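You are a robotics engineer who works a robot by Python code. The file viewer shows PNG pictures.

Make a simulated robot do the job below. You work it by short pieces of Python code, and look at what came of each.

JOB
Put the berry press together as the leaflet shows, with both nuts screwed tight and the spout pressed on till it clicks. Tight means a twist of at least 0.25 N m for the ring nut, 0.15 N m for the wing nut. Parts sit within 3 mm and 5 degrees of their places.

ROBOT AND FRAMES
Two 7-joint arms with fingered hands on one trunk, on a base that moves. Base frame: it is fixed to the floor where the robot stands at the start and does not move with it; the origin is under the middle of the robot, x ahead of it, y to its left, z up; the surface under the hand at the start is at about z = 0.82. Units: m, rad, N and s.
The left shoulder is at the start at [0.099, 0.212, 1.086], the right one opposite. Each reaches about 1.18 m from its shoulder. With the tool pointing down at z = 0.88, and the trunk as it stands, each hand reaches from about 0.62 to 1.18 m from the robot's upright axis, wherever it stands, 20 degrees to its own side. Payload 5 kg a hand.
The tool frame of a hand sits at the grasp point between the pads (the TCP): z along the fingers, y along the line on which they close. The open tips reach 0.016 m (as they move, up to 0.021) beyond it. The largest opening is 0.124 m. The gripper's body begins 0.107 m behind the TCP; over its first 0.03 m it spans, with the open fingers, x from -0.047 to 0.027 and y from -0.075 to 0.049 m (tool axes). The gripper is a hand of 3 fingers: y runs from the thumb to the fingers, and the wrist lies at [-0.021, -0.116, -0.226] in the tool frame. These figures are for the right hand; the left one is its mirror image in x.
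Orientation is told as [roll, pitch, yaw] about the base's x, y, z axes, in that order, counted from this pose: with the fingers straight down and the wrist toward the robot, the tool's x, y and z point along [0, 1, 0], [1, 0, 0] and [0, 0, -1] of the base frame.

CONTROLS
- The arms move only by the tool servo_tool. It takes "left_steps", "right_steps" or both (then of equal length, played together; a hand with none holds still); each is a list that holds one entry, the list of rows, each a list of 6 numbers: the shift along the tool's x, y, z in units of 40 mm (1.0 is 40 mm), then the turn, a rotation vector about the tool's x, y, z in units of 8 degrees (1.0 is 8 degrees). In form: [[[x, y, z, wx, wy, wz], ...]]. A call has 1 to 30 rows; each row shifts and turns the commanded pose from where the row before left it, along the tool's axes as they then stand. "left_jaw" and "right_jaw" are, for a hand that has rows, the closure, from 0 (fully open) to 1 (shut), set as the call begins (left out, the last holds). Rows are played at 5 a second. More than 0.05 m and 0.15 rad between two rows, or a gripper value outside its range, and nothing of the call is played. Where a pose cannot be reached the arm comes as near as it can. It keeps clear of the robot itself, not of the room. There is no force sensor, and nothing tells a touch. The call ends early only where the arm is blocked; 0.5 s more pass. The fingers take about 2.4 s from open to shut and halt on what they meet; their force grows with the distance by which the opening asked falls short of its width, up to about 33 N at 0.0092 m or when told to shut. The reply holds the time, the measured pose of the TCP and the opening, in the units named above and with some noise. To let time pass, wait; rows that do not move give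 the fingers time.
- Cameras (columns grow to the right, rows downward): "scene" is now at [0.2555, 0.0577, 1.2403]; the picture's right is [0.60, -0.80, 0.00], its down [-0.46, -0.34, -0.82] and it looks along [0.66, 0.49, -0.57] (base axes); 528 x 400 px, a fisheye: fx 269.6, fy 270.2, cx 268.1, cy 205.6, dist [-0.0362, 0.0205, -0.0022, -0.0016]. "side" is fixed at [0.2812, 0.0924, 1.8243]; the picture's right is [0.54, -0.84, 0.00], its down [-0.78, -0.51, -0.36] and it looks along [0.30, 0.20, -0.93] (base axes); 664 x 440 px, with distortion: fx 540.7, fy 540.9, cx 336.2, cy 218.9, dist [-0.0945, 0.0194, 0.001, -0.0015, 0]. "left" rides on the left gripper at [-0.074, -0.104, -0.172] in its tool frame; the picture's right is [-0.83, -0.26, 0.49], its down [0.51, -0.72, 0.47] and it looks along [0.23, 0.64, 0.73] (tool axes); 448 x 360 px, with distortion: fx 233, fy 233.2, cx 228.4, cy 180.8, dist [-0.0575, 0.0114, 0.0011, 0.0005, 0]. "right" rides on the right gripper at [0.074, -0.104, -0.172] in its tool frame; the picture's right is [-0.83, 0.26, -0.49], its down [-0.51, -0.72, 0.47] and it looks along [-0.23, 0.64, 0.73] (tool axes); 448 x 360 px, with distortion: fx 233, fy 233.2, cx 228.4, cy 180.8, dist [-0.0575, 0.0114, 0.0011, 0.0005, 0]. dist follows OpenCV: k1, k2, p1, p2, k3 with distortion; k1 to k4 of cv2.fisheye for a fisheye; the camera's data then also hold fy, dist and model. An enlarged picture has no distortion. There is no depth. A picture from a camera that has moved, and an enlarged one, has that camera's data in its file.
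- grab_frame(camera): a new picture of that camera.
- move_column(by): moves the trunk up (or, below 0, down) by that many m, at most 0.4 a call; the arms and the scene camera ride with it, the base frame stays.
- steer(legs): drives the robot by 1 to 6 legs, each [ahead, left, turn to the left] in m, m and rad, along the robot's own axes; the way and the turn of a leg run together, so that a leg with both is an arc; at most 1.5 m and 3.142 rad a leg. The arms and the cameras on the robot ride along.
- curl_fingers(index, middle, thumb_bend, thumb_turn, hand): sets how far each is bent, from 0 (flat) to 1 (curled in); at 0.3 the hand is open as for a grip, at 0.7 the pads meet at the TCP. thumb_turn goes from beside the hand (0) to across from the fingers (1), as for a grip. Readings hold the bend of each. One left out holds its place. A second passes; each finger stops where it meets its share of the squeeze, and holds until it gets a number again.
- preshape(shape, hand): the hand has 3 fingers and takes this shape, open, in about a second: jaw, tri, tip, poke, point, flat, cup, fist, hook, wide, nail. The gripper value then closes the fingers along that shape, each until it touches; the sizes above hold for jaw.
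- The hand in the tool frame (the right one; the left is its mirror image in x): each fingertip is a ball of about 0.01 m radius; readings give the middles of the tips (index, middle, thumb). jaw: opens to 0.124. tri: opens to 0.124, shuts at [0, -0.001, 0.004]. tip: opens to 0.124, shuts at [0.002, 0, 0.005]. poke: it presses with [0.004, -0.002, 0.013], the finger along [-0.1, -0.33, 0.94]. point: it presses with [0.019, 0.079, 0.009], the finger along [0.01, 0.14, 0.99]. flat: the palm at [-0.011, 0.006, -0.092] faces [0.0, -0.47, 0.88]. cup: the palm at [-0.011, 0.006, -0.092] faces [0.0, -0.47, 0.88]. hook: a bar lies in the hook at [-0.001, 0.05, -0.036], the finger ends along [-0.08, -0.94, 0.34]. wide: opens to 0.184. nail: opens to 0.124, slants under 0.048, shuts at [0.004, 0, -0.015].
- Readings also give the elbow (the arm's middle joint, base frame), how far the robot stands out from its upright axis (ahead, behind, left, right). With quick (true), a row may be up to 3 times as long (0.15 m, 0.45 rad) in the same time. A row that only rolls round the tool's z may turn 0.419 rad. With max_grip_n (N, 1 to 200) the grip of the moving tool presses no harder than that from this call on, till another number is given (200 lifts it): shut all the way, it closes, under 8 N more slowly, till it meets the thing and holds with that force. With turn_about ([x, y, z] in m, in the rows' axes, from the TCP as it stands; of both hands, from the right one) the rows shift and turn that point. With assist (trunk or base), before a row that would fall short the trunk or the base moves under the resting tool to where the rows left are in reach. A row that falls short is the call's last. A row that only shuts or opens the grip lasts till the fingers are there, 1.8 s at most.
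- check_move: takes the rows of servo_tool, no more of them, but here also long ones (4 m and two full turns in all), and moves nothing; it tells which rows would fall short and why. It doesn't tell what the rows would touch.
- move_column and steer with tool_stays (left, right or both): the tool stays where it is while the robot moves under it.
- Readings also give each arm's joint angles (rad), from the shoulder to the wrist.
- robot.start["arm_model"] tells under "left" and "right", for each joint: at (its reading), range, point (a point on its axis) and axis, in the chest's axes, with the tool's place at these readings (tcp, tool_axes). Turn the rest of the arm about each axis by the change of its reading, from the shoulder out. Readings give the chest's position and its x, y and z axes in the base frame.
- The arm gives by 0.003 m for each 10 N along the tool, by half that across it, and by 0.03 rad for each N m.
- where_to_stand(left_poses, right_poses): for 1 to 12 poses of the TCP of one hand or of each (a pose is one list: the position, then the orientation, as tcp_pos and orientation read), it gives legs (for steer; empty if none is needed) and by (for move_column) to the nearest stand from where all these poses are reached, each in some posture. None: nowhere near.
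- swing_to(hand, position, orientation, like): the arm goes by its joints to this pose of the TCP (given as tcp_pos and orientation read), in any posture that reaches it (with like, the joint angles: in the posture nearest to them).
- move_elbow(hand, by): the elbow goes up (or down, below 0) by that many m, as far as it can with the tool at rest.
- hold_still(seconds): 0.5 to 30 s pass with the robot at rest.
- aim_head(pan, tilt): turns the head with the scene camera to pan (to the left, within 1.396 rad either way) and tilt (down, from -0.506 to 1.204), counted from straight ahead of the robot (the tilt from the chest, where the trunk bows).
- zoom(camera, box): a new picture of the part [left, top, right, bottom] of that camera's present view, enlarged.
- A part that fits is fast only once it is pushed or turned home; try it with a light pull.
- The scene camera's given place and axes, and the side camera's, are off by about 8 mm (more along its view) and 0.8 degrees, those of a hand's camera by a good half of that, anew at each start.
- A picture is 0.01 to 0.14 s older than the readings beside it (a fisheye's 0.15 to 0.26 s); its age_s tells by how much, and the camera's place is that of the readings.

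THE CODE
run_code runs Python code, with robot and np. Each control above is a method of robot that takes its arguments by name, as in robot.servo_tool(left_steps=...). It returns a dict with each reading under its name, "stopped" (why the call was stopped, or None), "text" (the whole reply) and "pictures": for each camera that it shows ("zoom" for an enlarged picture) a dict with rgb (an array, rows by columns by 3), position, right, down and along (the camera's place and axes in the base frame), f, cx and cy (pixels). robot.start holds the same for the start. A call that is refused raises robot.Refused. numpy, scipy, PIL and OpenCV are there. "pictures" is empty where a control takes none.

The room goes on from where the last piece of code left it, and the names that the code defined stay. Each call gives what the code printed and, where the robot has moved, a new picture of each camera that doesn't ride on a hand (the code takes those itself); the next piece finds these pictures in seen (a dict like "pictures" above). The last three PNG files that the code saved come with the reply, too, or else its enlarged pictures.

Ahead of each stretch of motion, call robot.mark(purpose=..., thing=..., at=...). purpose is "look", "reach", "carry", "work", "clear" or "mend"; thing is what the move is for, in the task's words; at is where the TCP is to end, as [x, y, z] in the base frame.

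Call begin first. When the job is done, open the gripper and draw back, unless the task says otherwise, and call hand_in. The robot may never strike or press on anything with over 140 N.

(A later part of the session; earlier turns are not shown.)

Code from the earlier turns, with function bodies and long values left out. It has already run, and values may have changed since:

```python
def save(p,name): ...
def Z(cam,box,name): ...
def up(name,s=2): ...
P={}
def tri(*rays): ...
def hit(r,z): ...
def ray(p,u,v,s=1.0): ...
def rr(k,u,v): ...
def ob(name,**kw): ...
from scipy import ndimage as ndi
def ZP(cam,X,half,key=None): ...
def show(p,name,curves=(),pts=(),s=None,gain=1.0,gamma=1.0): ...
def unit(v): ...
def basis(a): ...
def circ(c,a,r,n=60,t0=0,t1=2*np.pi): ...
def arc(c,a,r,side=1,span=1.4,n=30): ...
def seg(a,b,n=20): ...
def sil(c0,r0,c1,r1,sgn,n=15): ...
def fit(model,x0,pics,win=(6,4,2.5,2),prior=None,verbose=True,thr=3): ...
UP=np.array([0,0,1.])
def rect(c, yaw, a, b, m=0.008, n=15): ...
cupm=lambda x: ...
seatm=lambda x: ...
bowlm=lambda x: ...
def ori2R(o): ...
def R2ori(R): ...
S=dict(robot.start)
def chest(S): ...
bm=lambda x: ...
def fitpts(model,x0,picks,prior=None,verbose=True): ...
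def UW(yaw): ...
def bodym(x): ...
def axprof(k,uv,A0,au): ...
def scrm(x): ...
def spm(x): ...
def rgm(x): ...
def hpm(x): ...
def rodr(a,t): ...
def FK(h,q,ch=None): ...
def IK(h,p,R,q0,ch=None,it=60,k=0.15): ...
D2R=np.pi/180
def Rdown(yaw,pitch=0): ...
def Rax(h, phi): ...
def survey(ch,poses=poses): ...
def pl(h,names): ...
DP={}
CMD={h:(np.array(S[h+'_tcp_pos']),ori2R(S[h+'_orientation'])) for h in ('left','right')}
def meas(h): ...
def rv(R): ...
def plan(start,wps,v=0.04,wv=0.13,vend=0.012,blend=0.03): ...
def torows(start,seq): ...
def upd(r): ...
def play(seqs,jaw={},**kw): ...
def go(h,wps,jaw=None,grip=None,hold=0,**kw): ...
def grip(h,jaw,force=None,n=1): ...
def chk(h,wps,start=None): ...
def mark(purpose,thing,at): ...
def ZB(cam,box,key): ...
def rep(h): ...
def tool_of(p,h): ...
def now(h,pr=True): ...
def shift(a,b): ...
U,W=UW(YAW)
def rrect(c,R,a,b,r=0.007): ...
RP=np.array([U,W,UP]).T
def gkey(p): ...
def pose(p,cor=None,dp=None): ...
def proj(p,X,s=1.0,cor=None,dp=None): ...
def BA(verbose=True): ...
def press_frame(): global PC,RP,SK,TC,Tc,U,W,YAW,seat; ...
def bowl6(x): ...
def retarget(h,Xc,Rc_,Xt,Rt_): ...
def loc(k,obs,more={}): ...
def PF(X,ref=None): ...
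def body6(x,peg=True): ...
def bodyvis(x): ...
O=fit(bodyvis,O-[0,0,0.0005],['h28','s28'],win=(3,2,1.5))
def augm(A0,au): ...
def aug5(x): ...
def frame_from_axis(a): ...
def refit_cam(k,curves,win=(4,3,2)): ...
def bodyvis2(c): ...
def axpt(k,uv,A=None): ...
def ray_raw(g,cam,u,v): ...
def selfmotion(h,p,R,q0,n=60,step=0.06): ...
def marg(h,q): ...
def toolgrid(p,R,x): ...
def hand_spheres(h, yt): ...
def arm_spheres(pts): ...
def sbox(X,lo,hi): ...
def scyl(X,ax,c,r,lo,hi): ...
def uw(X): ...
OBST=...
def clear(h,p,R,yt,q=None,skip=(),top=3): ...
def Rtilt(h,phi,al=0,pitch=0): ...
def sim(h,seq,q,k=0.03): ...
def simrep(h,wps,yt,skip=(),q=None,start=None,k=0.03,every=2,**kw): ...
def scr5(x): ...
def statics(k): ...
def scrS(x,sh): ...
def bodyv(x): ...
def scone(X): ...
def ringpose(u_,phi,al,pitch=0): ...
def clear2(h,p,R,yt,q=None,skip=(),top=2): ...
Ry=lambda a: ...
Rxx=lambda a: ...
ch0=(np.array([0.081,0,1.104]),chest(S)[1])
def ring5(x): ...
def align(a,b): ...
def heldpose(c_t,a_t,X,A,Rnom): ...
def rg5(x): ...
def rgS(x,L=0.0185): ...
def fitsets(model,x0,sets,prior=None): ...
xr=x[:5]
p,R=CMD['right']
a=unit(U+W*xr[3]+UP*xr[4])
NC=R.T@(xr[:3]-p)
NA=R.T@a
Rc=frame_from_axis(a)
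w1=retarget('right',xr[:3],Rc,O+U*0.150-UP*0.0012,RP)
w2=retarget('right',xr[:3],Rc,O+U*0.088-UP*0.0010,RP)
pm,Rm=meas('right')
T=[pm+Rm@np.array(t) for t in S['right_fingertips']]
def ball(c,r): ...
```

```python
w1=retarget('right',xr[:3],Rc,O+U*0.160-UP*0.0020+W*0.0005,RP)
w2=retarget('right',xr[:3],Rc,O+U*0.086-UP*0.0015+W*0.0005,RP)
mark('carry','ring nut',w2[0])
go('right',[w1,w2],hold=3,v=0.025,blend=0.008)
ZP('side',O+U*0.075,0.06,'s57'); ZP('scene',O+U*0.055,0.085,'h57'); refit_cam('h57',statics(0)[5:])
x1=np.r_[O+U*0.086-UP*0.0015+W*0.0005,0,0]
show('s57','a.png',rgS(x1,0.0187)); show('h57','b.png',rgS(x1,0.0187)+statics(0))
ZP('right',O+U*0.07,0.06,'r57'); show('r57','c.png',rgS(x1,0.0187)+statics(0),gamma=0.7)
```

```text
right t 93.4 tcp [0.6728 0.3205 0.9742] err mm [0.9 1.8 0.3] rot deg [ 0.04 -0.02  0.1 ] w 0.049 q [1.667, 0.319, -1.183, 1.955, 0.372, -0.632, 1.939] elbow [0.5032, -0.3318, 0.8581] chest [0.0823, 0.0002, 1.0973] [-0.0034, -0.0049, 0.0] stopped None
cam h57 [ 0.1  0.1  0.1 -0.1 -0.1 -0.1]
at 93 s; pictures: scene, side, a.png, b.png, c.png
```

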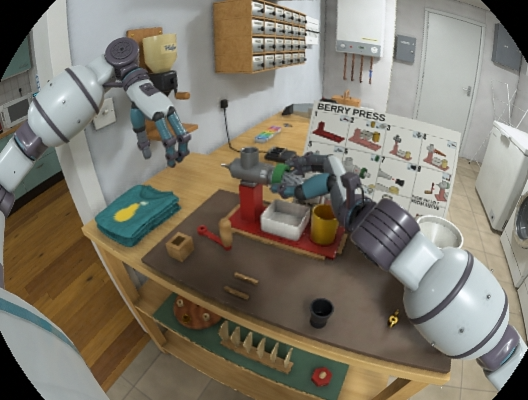

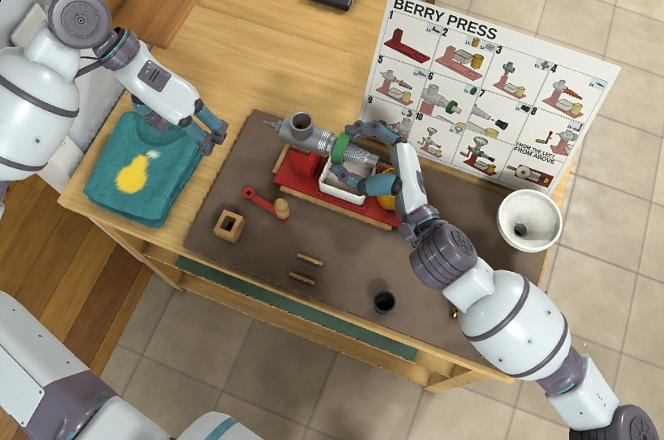

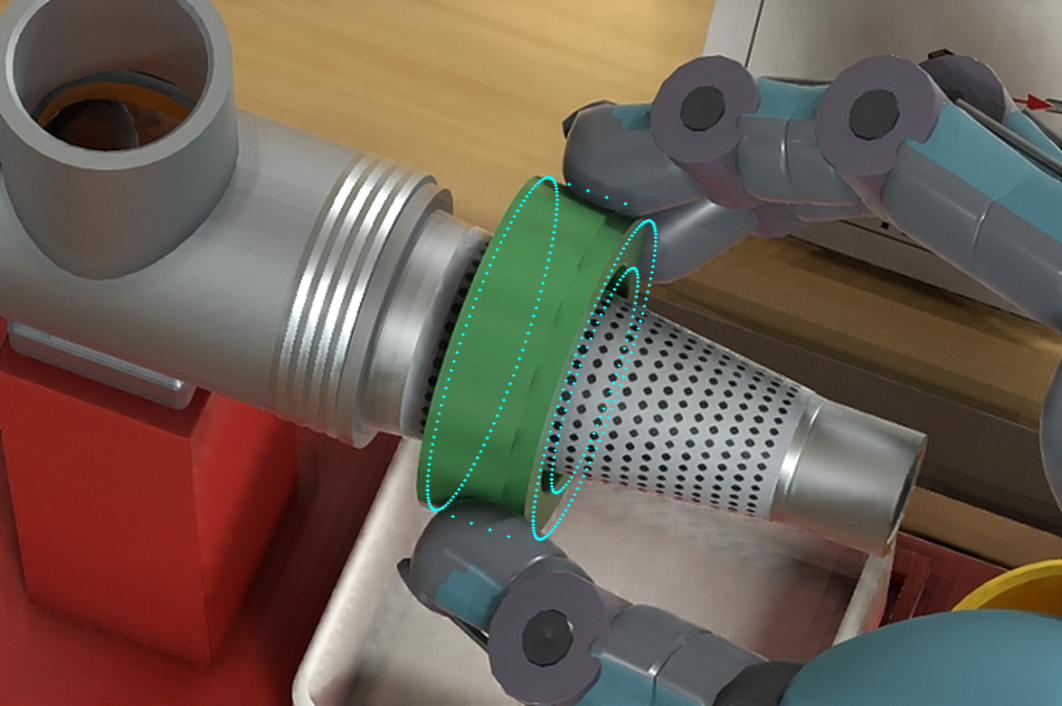

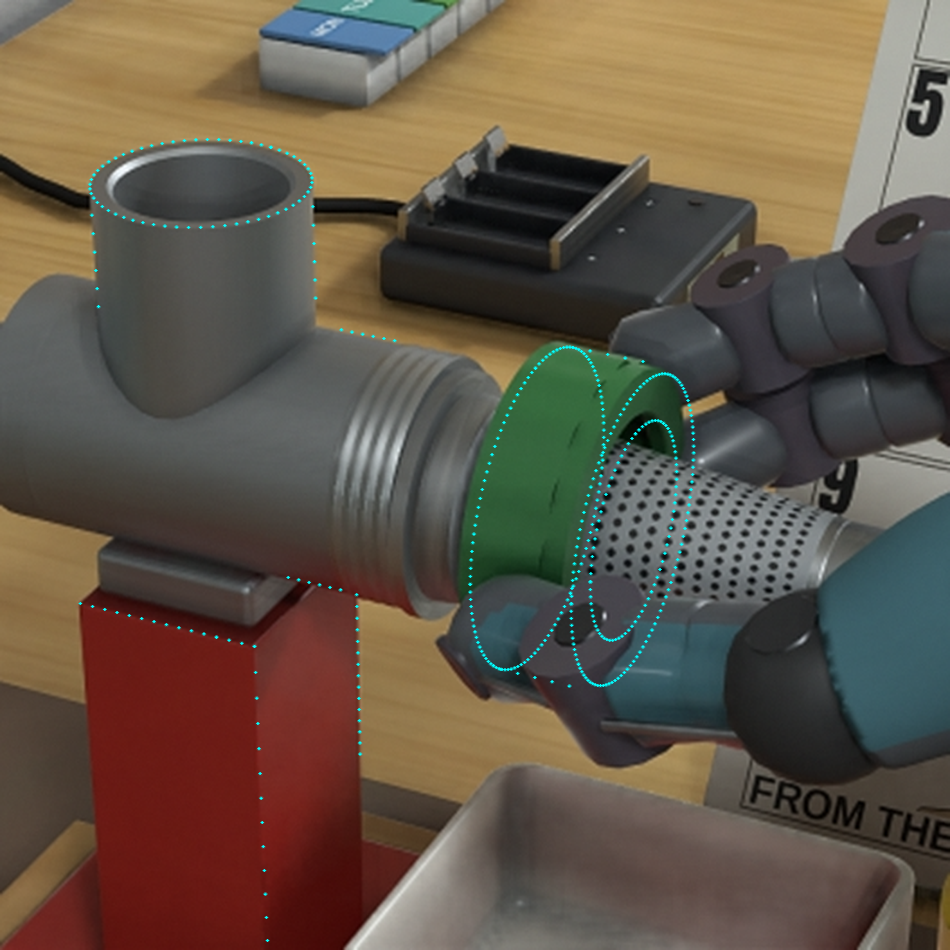

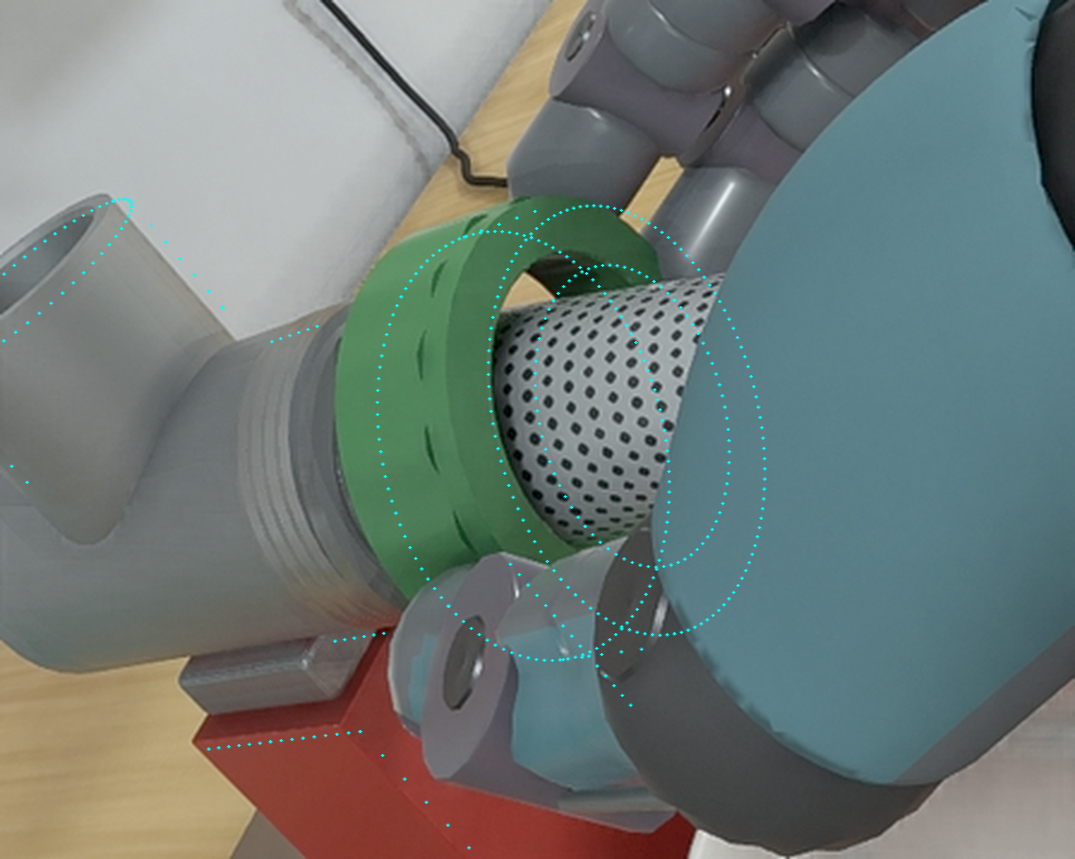

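```python
def rgV(x,p=None,L=0.0187):
    a=unit(U+W*x[3]+UP*x[4]); c=x[:3]
    def arcv(cc,r,t0,t1,n=30):
        t=np.radians(np.linspace(t0,t1,n)); e1=unit(np.cross(UP,a)); e2=np.cross(a,e1)  # e1 ~ +W, e2 ~ up
        return cc+r*(np.outer(np.cos(t),e1)+np.outer(np.sin(t),e2))
    cam=p['cam'] if p is not None else 'side'
    if cam=='side': return [arcv(c-a*L,0.0298,30,195),arcv(c,0.0201,20,190),arcv(c,0.0285,40,180)]
    if cam=='scene': return [arcv(c-a*L,0.0298,65,165),arcv(c,0.0201,30,150),arcv(c,0.0285,30,150),sil(c-a*L,0.0298,c-a*0.006,0.0298,1,6)]
    return [arcv(c-a*L,0.0298,90,185),arcv(c,0.0201,55,190),arcv(c,0.0285,30,170)]
x2=x1.copy(); x2[:3]-=U*0.0018
x2=fit(rgV,x2,['s57','h57'],win=(4,3,2),prior=[.005]*3+[.03,.03])
print(PF(x2[:3]),x2[3:]/D2R)
show('s57','a.png',rgV(x2,P['s57'])+statics(0)); show('h57','b.png',rgV(x2,P['h57']))
DP[gkey(P['r57'])]=np.zeros(6)
def m(x):
    DP[gkey(P['r57'])]=np.array(x); return statics(0)
xc=fitsets(m,np.zeros(6),[('r57',0,[(108,194),(60,212),(5,253),(118,215),(90,255),(40,305),(3,335)]),('r57',[1,2],[(250,336),(285,322),(280,641),(330,633)]),('r57',[3,4],[(150,240),(200,300),(10,470),(50,520)]),('r57',5,[(200,741),(270,733),(335,725)]),('r57',6,[(360,745),(410,805),(450,850)])],prior=[.002]*3+[.004]*3)
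m(xc); show('r57','c.png',rgV(x2,P['r57'])+statics(0),gamma=0.7)
```

```text
fit [ 0.6763  0.3214  0.9679  0.003  -0.0141] med res 0.37 n 185
[84.6 -0.8  0.2] [ 0.1694 -0.8054]
fit [ 0.     -0.0026 -0.004  -0.0056  0.0102 -0.0134] res [  4.2   6.2   4.3   2.1   2.6   4.1   4.7  -7.7  -8.7 -33.6  -0.8  -0.4  -1.3   3.3 -57.8   1.9   1.   -0.4  -3.1   0.7   1.7   0.   -1.3  -2.   -1.4   2.5
  -3.4]
at 93 s; pictures: a.png, b.png, c.png
```

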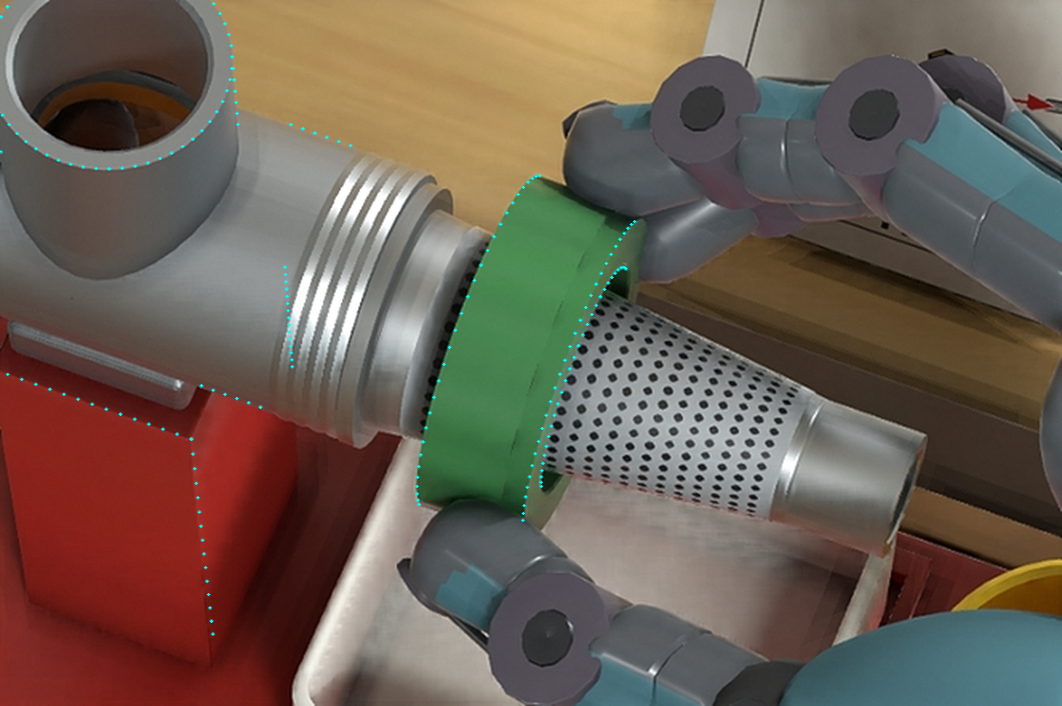

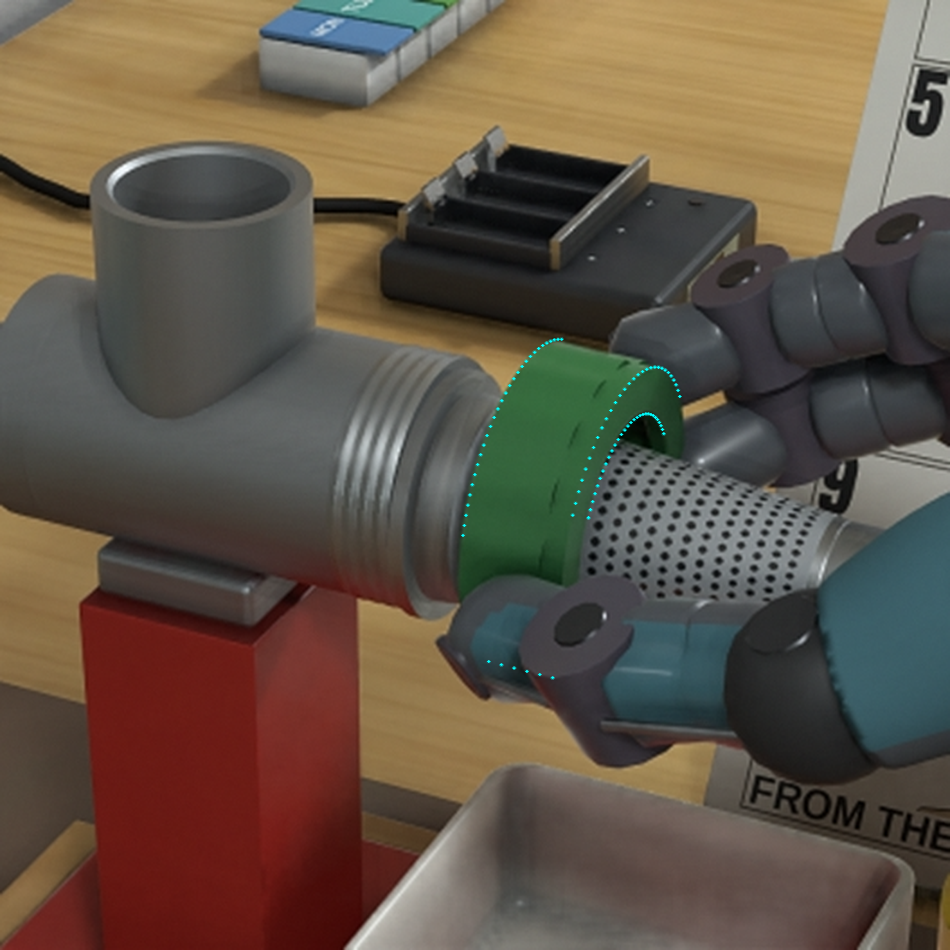

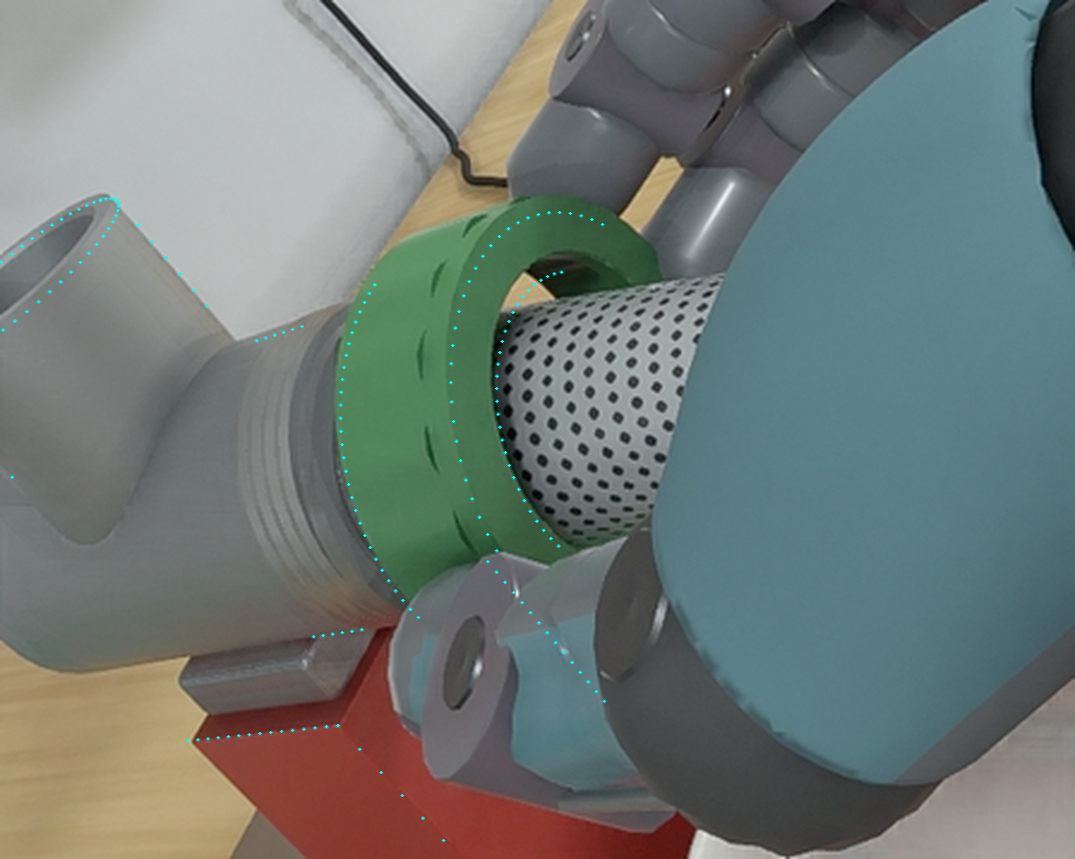

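```python
xe=x2.copy(); xe[2]+=0.0004
a=unit(U+W*xe[3]+UP*xe[4]*0.6); p,R=CMD['right']
NC=R.T@(xe[:3]-p); NA=R.T@a; R0=align(a,U)@R; PHI0=-12
def nutpose(u_,dphi,dz=0.0,dw=0.0):
    R=rodr(-U,dphi*D2R)@R0; return O+U*u_+UP*dz+W*dw-R@NC,R
w1=nutpose(0.078,-2,-0.0007); w2=nutpose(0.0665,-3,-0.0006)
print(PF(w1[0]),PF(w2[0]))
simrep('right',[w1,w2],0.036,v=0.01,every=1)
```

```text
[79.8 -5.1  4.8] [68.3 -5.2  4.8]
0 [77.4 -5.2  5.1] e0.000 m0.57 elb [ 0.5  -0.32  0.86] [(7, 'screen', 'mid2'), (16, 'barrel', 'idx2')]
1 [68.3 -5.2  4.8] e0.000 m0.58 elb [ 0.5  -0.31  0.85] [(7, 'screen', 'mid2'), (8, 'barrel', 'idx2')]
at 93 s; pictures: none, as the robot has not moved
```

```python
print(clear('right',w2[0],w2[1],0.036,IK('right',w2[0],w2[1],np.array(S['right_joint angles']),ch0)[0],('screen','barrel','neck'),4))
mark('carry','ring nut',w2[0])
go('right',[w1,w2],hold=3,v=0.006,vend=0.004,blend=0.003)
def ringlook(n,u_,fitit=True):
    ZP('side',O+U*0.06,0.055,'s%d'%n); ZP('scene',O+U*0.05,0.075,'h%d'%n); refit_cam('h%d'%n,statics(0)[5:])
    x=np.r_[O+U*u_,0,0]
    if fitit: x=fit(rgV,x,['s%d'%n,'h%d'%n],win=(8,5,3,2),prior=[.005]*3+[.03,.03]); print('nut',PF(x[:3]),x[3:]/D2R)
    show('s%d'%n,'a.png',rgV(x,P['s%d'%n])+statics(0)[:5]); show('h%d'%n,'b.png',rgV(x,P['h%d'%n])+statics(0)[:5]); return x
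x3=ringlook(58,0.0665)
```

```text
[(18, 'mat', 'fore0.23'), (22, 'table', 'fore0.32'), (22, 'wing', 'fore0.16'), (39, 'post', 'thumb3')]
right t 94.9 tcp [0.6697 0.3378 0.9726] err mm [0.7 1.2 0.1] rot deg [71.09 -5.08 18.86] w 0.0492 q [1.653, 0.284, -1.19, 1.939, 0.291, -0.628, 1.939] elbow [0.5084, -0.3139, 0.8542] chest [0.0822, 0.0003, 1.098] [-0.0034, -0.0049, 0.0] stopped None
cam h58 [ 0.2 -0.   0.1 -0.  -0.  -0.1]
fit [ 0.6743  0.3387  0.9669 -0.0228  0.0112] med res 0.45 n 183
nut [67.3  0.4 -0.8] [-1.3063  0.6389]
at 95 s; pictures: scene, side, a.png, b.png
```

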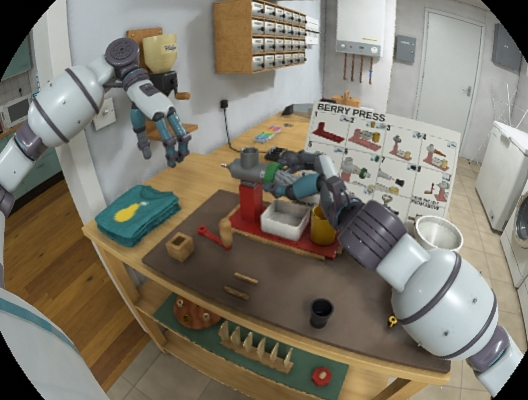

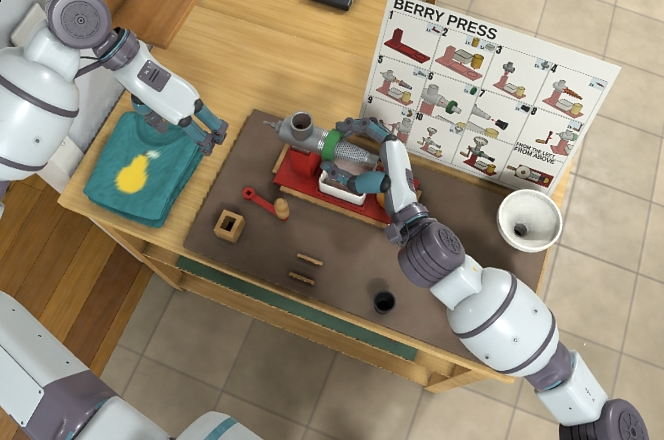

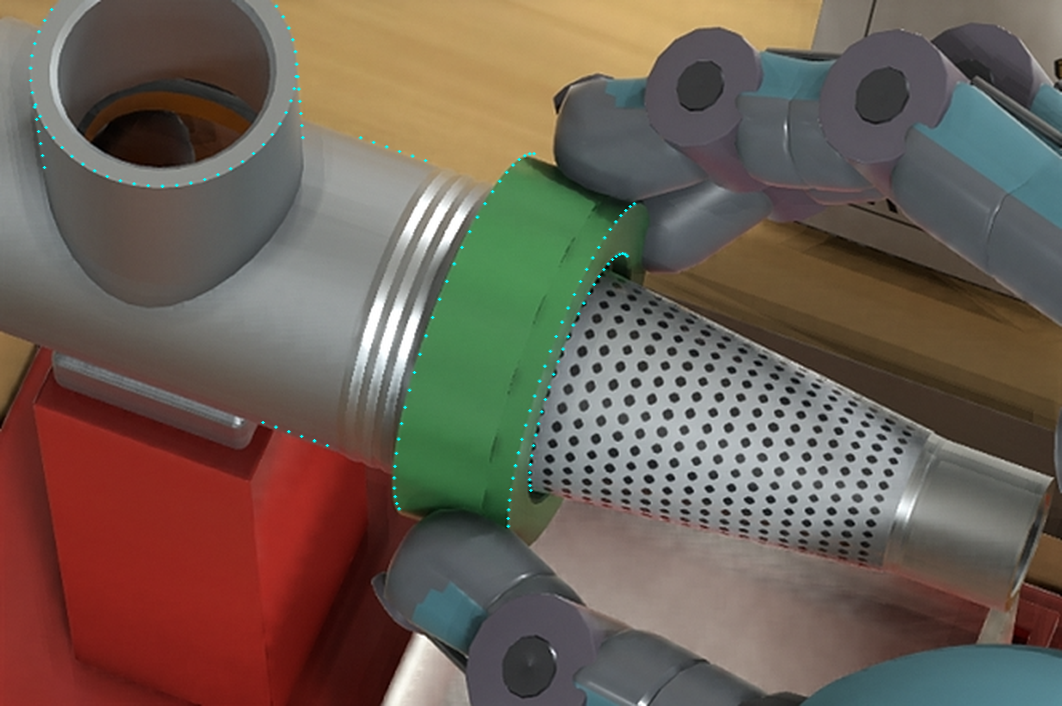

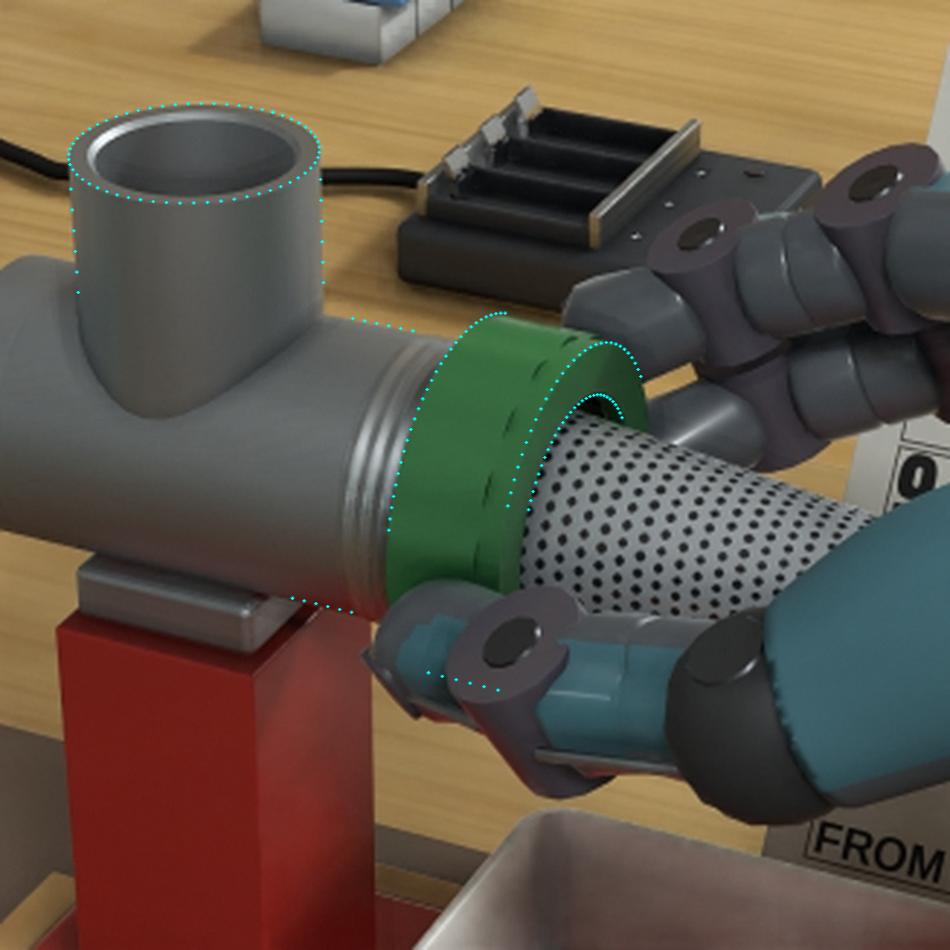

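```python
print(S['right_orientation']); now('right')
WN=np.array([0.5657,0.010,0.843])
ZP('scene',WN+UP*0.02,0.09,'hw'); show('hw','a.png',[],[WN])
```

```text
[1.249, -0.263, 0.155]
now right [0.6685 0.336  0.9738] err mm [-0.5 -0.6  1.2] rot deg [ 0.13 -0.12  0.01]
at 95 s; pictures: a.png
```

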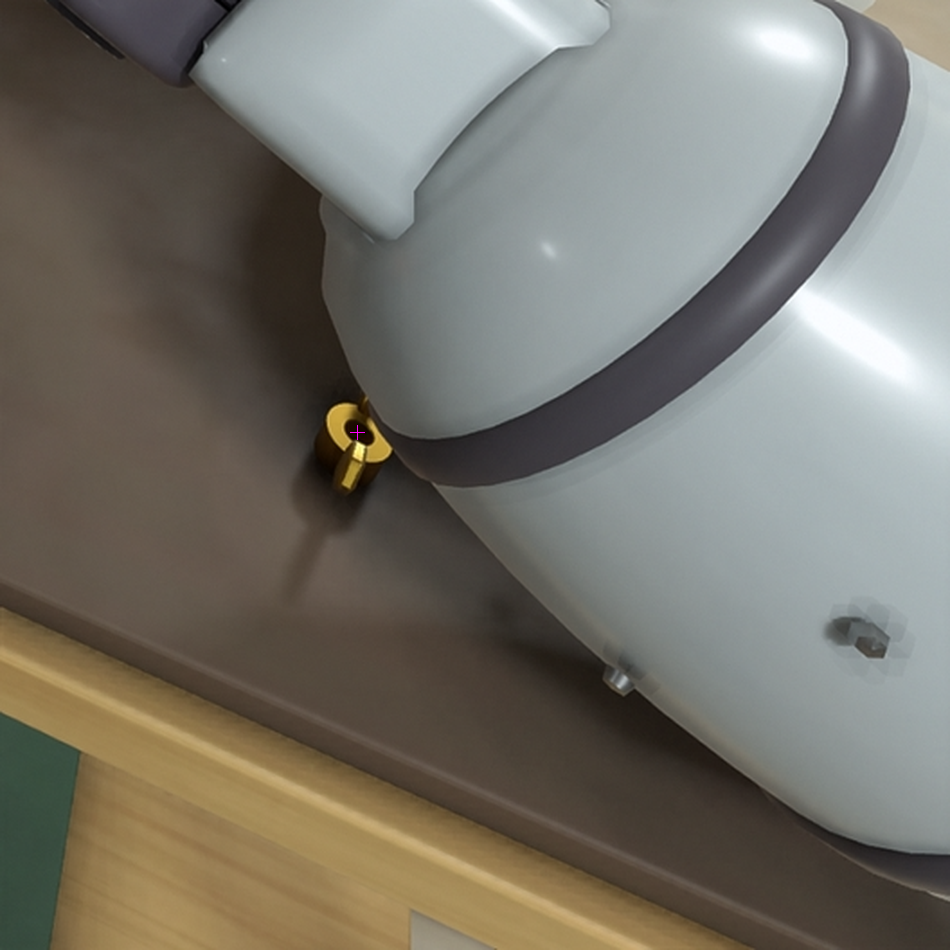

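```python
print(np.round(CMD['right'][1],3)); print(np.round(ori2R(S['right_orientation']),3))
```

```text
[[-0.291  0.955 -0.063]
 [ 0.276  0.147  0.95 ]
 [ 0.916  0.259 -0.306]]
[[-0.255  0.892 -0.373]
 [-0.839 -0.013  0.544]
 [ 0.48   0.452  0.752]]
at 95 s; pictures: none, as the robot has not moved
```

```python
RN0=R0.copy(); R0=np.array([[0,1,0],[1,0,0],[0,0,-1.]]).T
def nutpose(u_,dphi,dz=0.0,dw=0.0):
    R=rodr(-U,dphi*D2R)@RN0; return O+U*u_+UP*dz+W*dw-R@NC,R
rep('right')
import types,dis
used={}
def names(co):
    s=set(i.argval for i in dis.get_instructions(co) if i.opname=='LOAD_GLOBAL')
    for c in co.co_consts:
        if isinstance(c,types.CodeType): s|=names(c)
    return s
for n_,f_ in list(globals().items()):
    if isinstance(f_,types.FunctionType) and f_.__globals__ is globals():
        for g_ in names(f_.__code__):
            if g_ in globals() and not callable(globals()[g_]) and not isinstance(globals()[g_],types.ModuleType): used.setdefault(g_,[]).append(n_)
for k_,v_ in used.items(): print(k_,v_[:4])
```

```text
right t 94.9 tcp [0.6697 0.3378 0.9726] err mm [0.7 1.2 0.1] rot deg [ 0.03 -0.04  0.13] w 0.0492 q [1.653, 0.284, -1.19, 1.939, 0.291, -0.628, 1.939] elbow [0.5084, -0.3139, 0.8542] chest [0.0822, 0.0003, 1.098] [-0.0034, -0.0049, 0.0] stopped None
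robot ['Z', 'ZP', 'play', 'chk']
DP ['pose', 'BA', 'loc', 'refit_cam']
COR ['pose', 'BA', 'ZP']
SC ['rr', 'ob', 'show', 'fitpts']
P ['rr', 'ob', 'BA', 'ZP']
OBS ['ob', 'BA']
ANCH ['BA']
CAMS ['BA']
PRI ['BA']
HOR ['BA']
PT ['BA', 'press_frame', 'loc', 'bodyvis2']
UP ['cupm', 'seatm', 'bodym', 'scrm']
R0 ['ori2R', 'R2ori', 'Rdown']
S ['FK', 'survey', 'meas', 'upd']
_AM ['FK', 'IK', 'selfmotion', 'marg']
W ['Rax', 'press_frame', 'aug5', 'scr5']
U ['Rax', 'press_frame', 'aug5', 'frame_from_axis']
D2R ['Rax', 'torows', 'rep', 'now']
poses ['pl']
CMD ['rep', 'play', 'go', 'grip']
MOUNT ['tool_of']
RP ['bowl6', 'PF', 'body6', 'bodyvis']
seat ['press_frame']
PC ['press_frame']
SK ['press_frame']
TC ['press_frame']
YAW ['press_frame']
Tc ['press_frame']
O ['PF', 'axpt', 'uw', 'clear']
ch0 ['selfmotion', 'clear', 'sim']
OBST ['clear']
ZO ['scone']
GC ['ringpose']
RN0 ['nutpose']
NC ['nutpose']
at 95 s; pictures: none, as the robot has not moved
```

```python
w=nutpose(0.0632,-3,-0.0003,-0.0002)
mark('work','ring nut',w[0])
go('right',[w],hold=3,v=0.003,vend=0.003)
x3=ringlook(59,0.065); now('right')
```

```text
right t 96.0 tcp [0.6692 0.3406 0.9747] err mm [1.  0.8 1.9] rot deg [ 0.03 -0.04  0.13] w 0.0486 q [1.651, 0.278, -1.19, 1.937, 0.286, -0.632, 1.939] elbow [0.507, -0.3121, 0.8518] chest [0.0822, 0.0003, 1.098] [-0.0034, -0.0049, 0.0] stopped None
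cam h59 [ 0.2  0.   0.1 -0.   0.  -0.1]
fit [0.6731 0.3407 0.9675 0.0451 0.0397] med res 0.63 n 127
nut [65.  -0.4 -0.2] [2.5822 2.273 ]
now right [0.6677 0.3406 0.9731] err mm [-0.5  0.8  0.3] rot deg [ 0.21 -0.19  0.03]
at 96 s; pictures: scene, side, a.png, b.png
```

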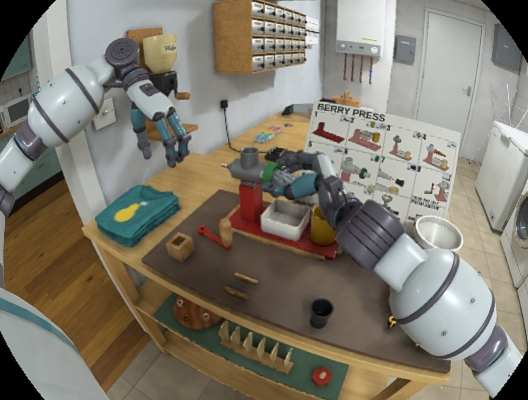

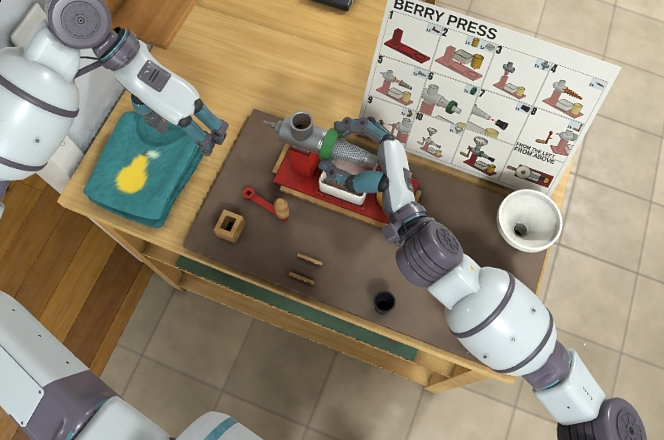

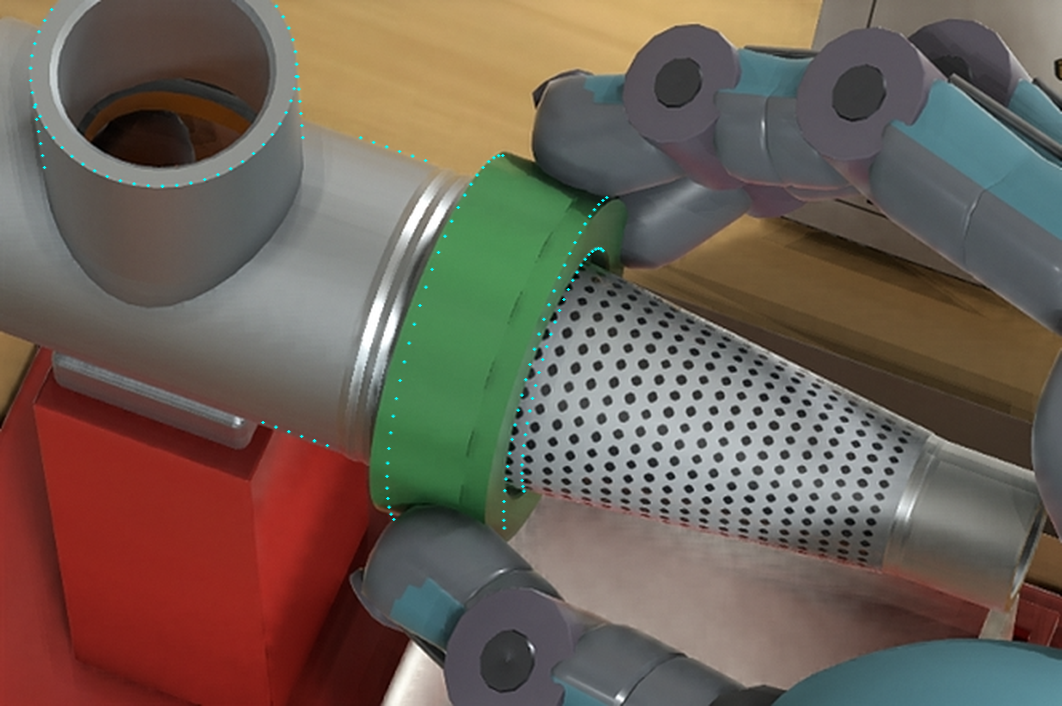

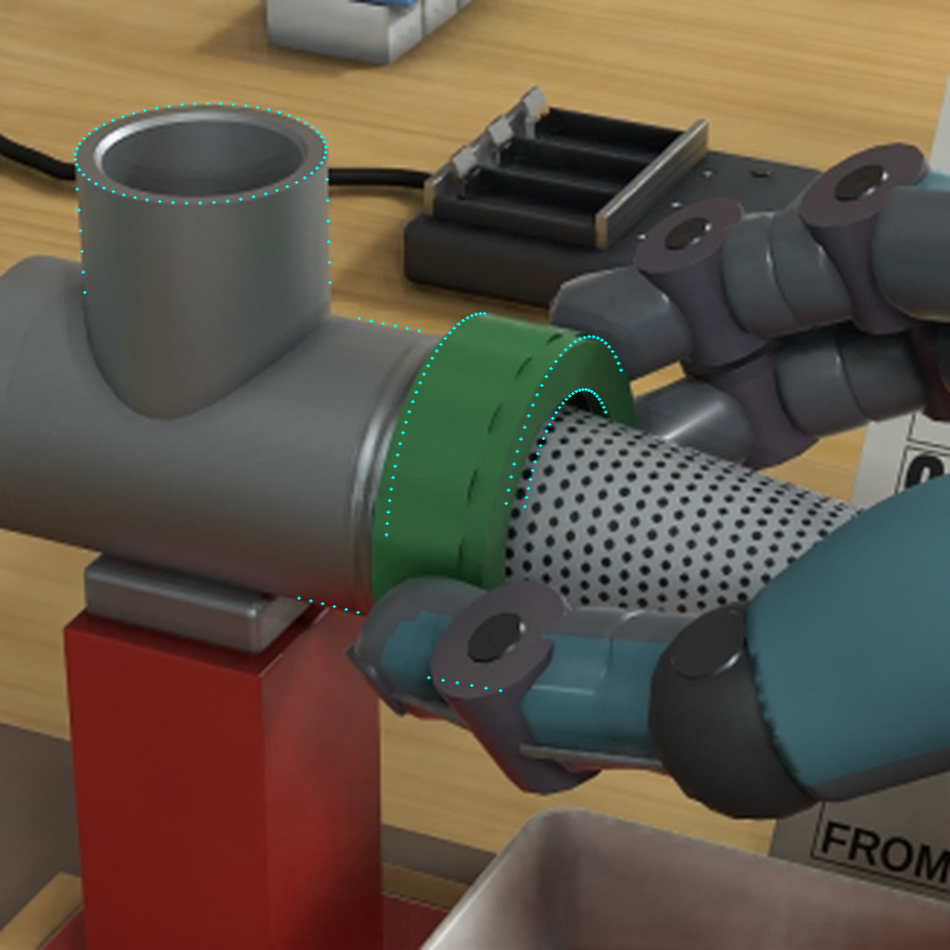

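```python
def green(p):
    a=np.asarray(p['rgb']).astype(float); return (a[...,1]-np.maximum(a[...,0],a[...,2]))/(a[...,1]+10)
def nut_u(k,u0):
    """axial place of the nut's outer face from the green rear edge, assuming it is on the axis"""
    p=P[k]; G=ndi.gaussian_filter(green(p),0.6); us=np.arange(u0-0.008,u0+0.008,0.00005); lo,hi=(60,185) if p['cam']=='side' else (90,160); res=[]
    for t in np.radians(np.linspace(lo,hi,12)):
        X=O+np.outer(us-0.0187,U)+0.0298*(np.cos(t)*W+np.sin(t)*UP); uv=proj(p,X)
        v=ndi.map_coordinates(G,[uv[:,1],uv[:,0]],order=1); j=np.argmax(v>0.16); res.append(us[j])
    return np.array(res)*1000
for k,u0 in(('s58',0.066),('s59',0.064),('h58',0.066),('h59',0.064)): print(k,np.round(nut_u(k,u0),1))
w=nutpose(0.060,-3,-0.0003,-0.0002)
mark('work','ring nut',w[0])
go('right',[w],hold=3,v=0.003,vend=0.003)
x3=ringlook(60,0.061,False); now('right')
for k in('s60','h60'): print(k,np.round(nut_u(k,0.061),1))
```

```text
s58 [67.4 67.2 66.9 66.7 66.6 66.5 66.5 66.5 66.5 66.7 67.  67. ]
s59 [64.1 63.7 63.4 63.1 63.  62.8 62.7 62.7 62.7 62.9 63.1 63.1]
h58 [68.2 68.  67.6 67.4 67.2 67.1 67.1 67.1 67.1 67.1 67.  66.9]
h59 [64.9 64.6 64.1 63.8 63.6 63.4 63.4 63.4 63.4 63.4 63.3 63.1]
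right t 97.1 tcp [0.6671 0.3425 0.974 ] err mm [-0.5 -0.4  1.2] rot deg [ 0.03 -0.04  0.19] w 0.0486 q [1.651, 0.271, -1.19, 1.934, 0.288, -0.632, 1.937] elbow [0.5055, -0.3096, 0.8513] chest [0.0821, 0.0002, 1.098] [-0.0034, -0.0049, 0.0] stopped None
cam h60 [ 0.2  0.   0.1 -0.   0.  -0.1]
now right [0.6662 0.3445 0.9731] err mm [-1.4  1.5  0.3] rot deg [ 0.2  -0.06  0.12]
s60 [61.5 61.3 61.1 60.9 60.7 60.6 60.6 60.7 60.5 60.6 60.8 60.7]
h60 [61.9 61.8 61.4 61.2 61.  60.9 60.9 61.  61.  60.9 60.7 60.6]
at 97 s; pictures: scene, side, a.png, b.png
```

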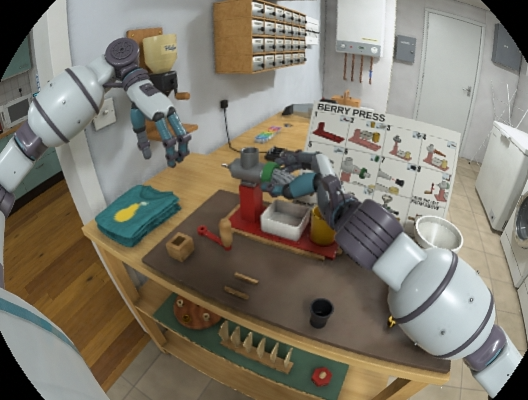

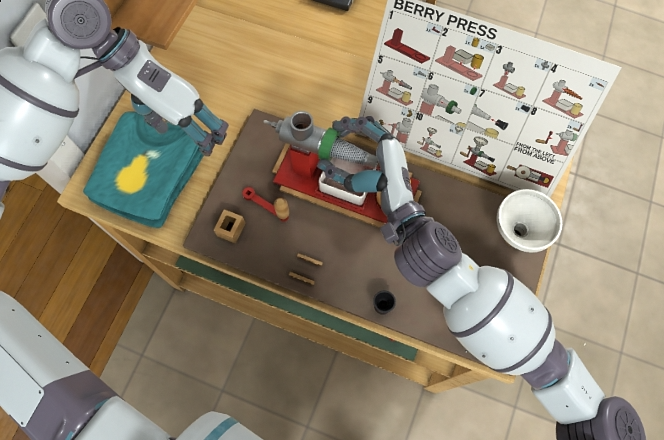

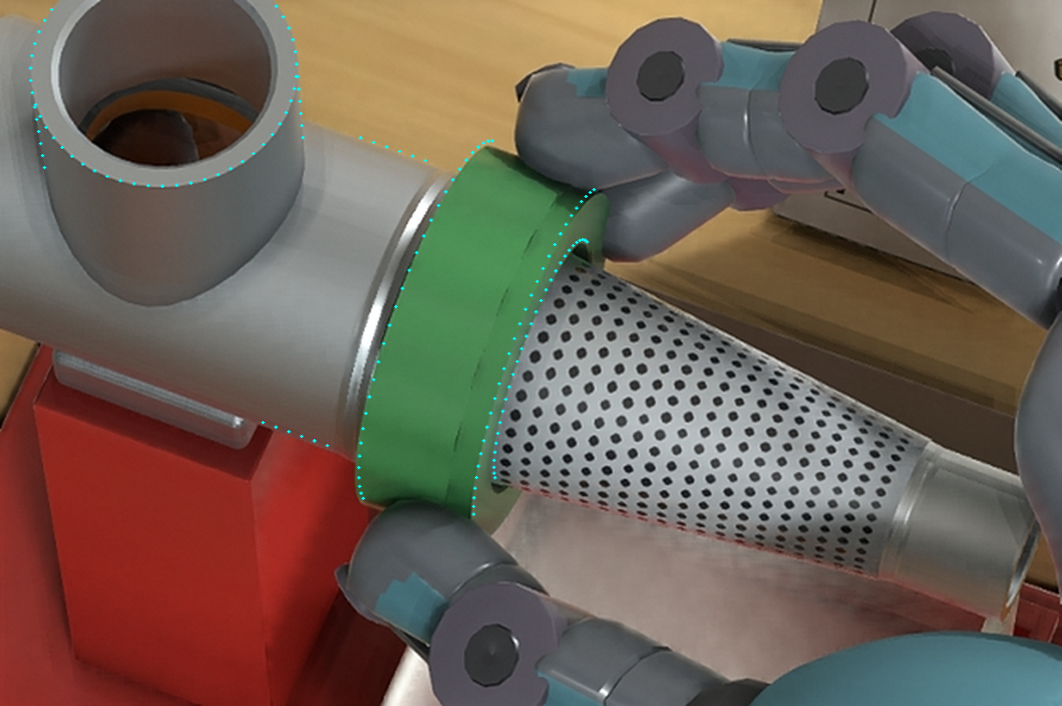

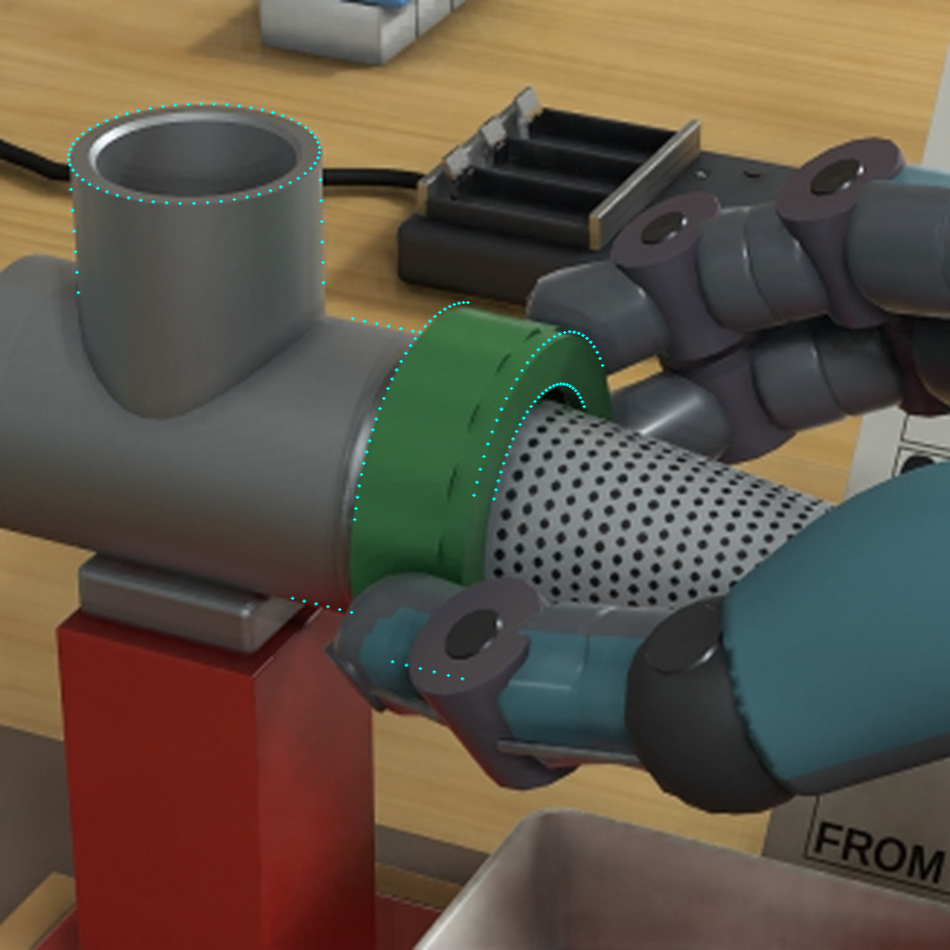

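```python
p,R=CMD['right']; print(clear('right',p,R,0.036,np.array(S['right_joint angles']),(),6))
sp,lab=hand_spheres('right',0.036); X=p+sp[:,:3]@R.T
tip=O+U*0.143-UP*0.002
d=np.linalg.norm(X-tip,axis=1)-sp[:,3]; j=np.argsort(d)[:4]; print([(lab[i],round(d[i]*1000),PF(X[i])) for i in j])
print('tip in tool',R.T@(tip-p))
ZP('side',tip,0.05,'s61'); ZP('scene',tip,0.06,'h61')
show('s61','a.png',[circ(tip,U,0.0111,30)]); show('h61','b.png',[circ(tip,U,0.0111,30)])
g=robot.grab_frame(camera='left')['pictures']['left']; g['cam']='left'; show(g,'c.png',[circ(tip,U,0.0111,30)])
```

```text
[(4, 'barrel', 'idx2'), (6, 'screen', 'mid2'), (32, 'mat', 'fore0.23'), (32, 'neck', 'idx2'), (32, 'wing', 'fore0.16'), (33, 'post', 'thumb3')]
[('palm0', 24, array([173.3,   7.2,  25.3])), ('palm0', 25, array([168.6,  16.1,  26.7])), ('palm0', 26, array([177.9,  -1.6,  23.8])), ('palm0', 30, array([182.6, -10.5,  22.4]))]
tip in tool [-0.0342  0.0062 -0.0739]
at 97 s; pictures: a.png, b.png, c.png
```

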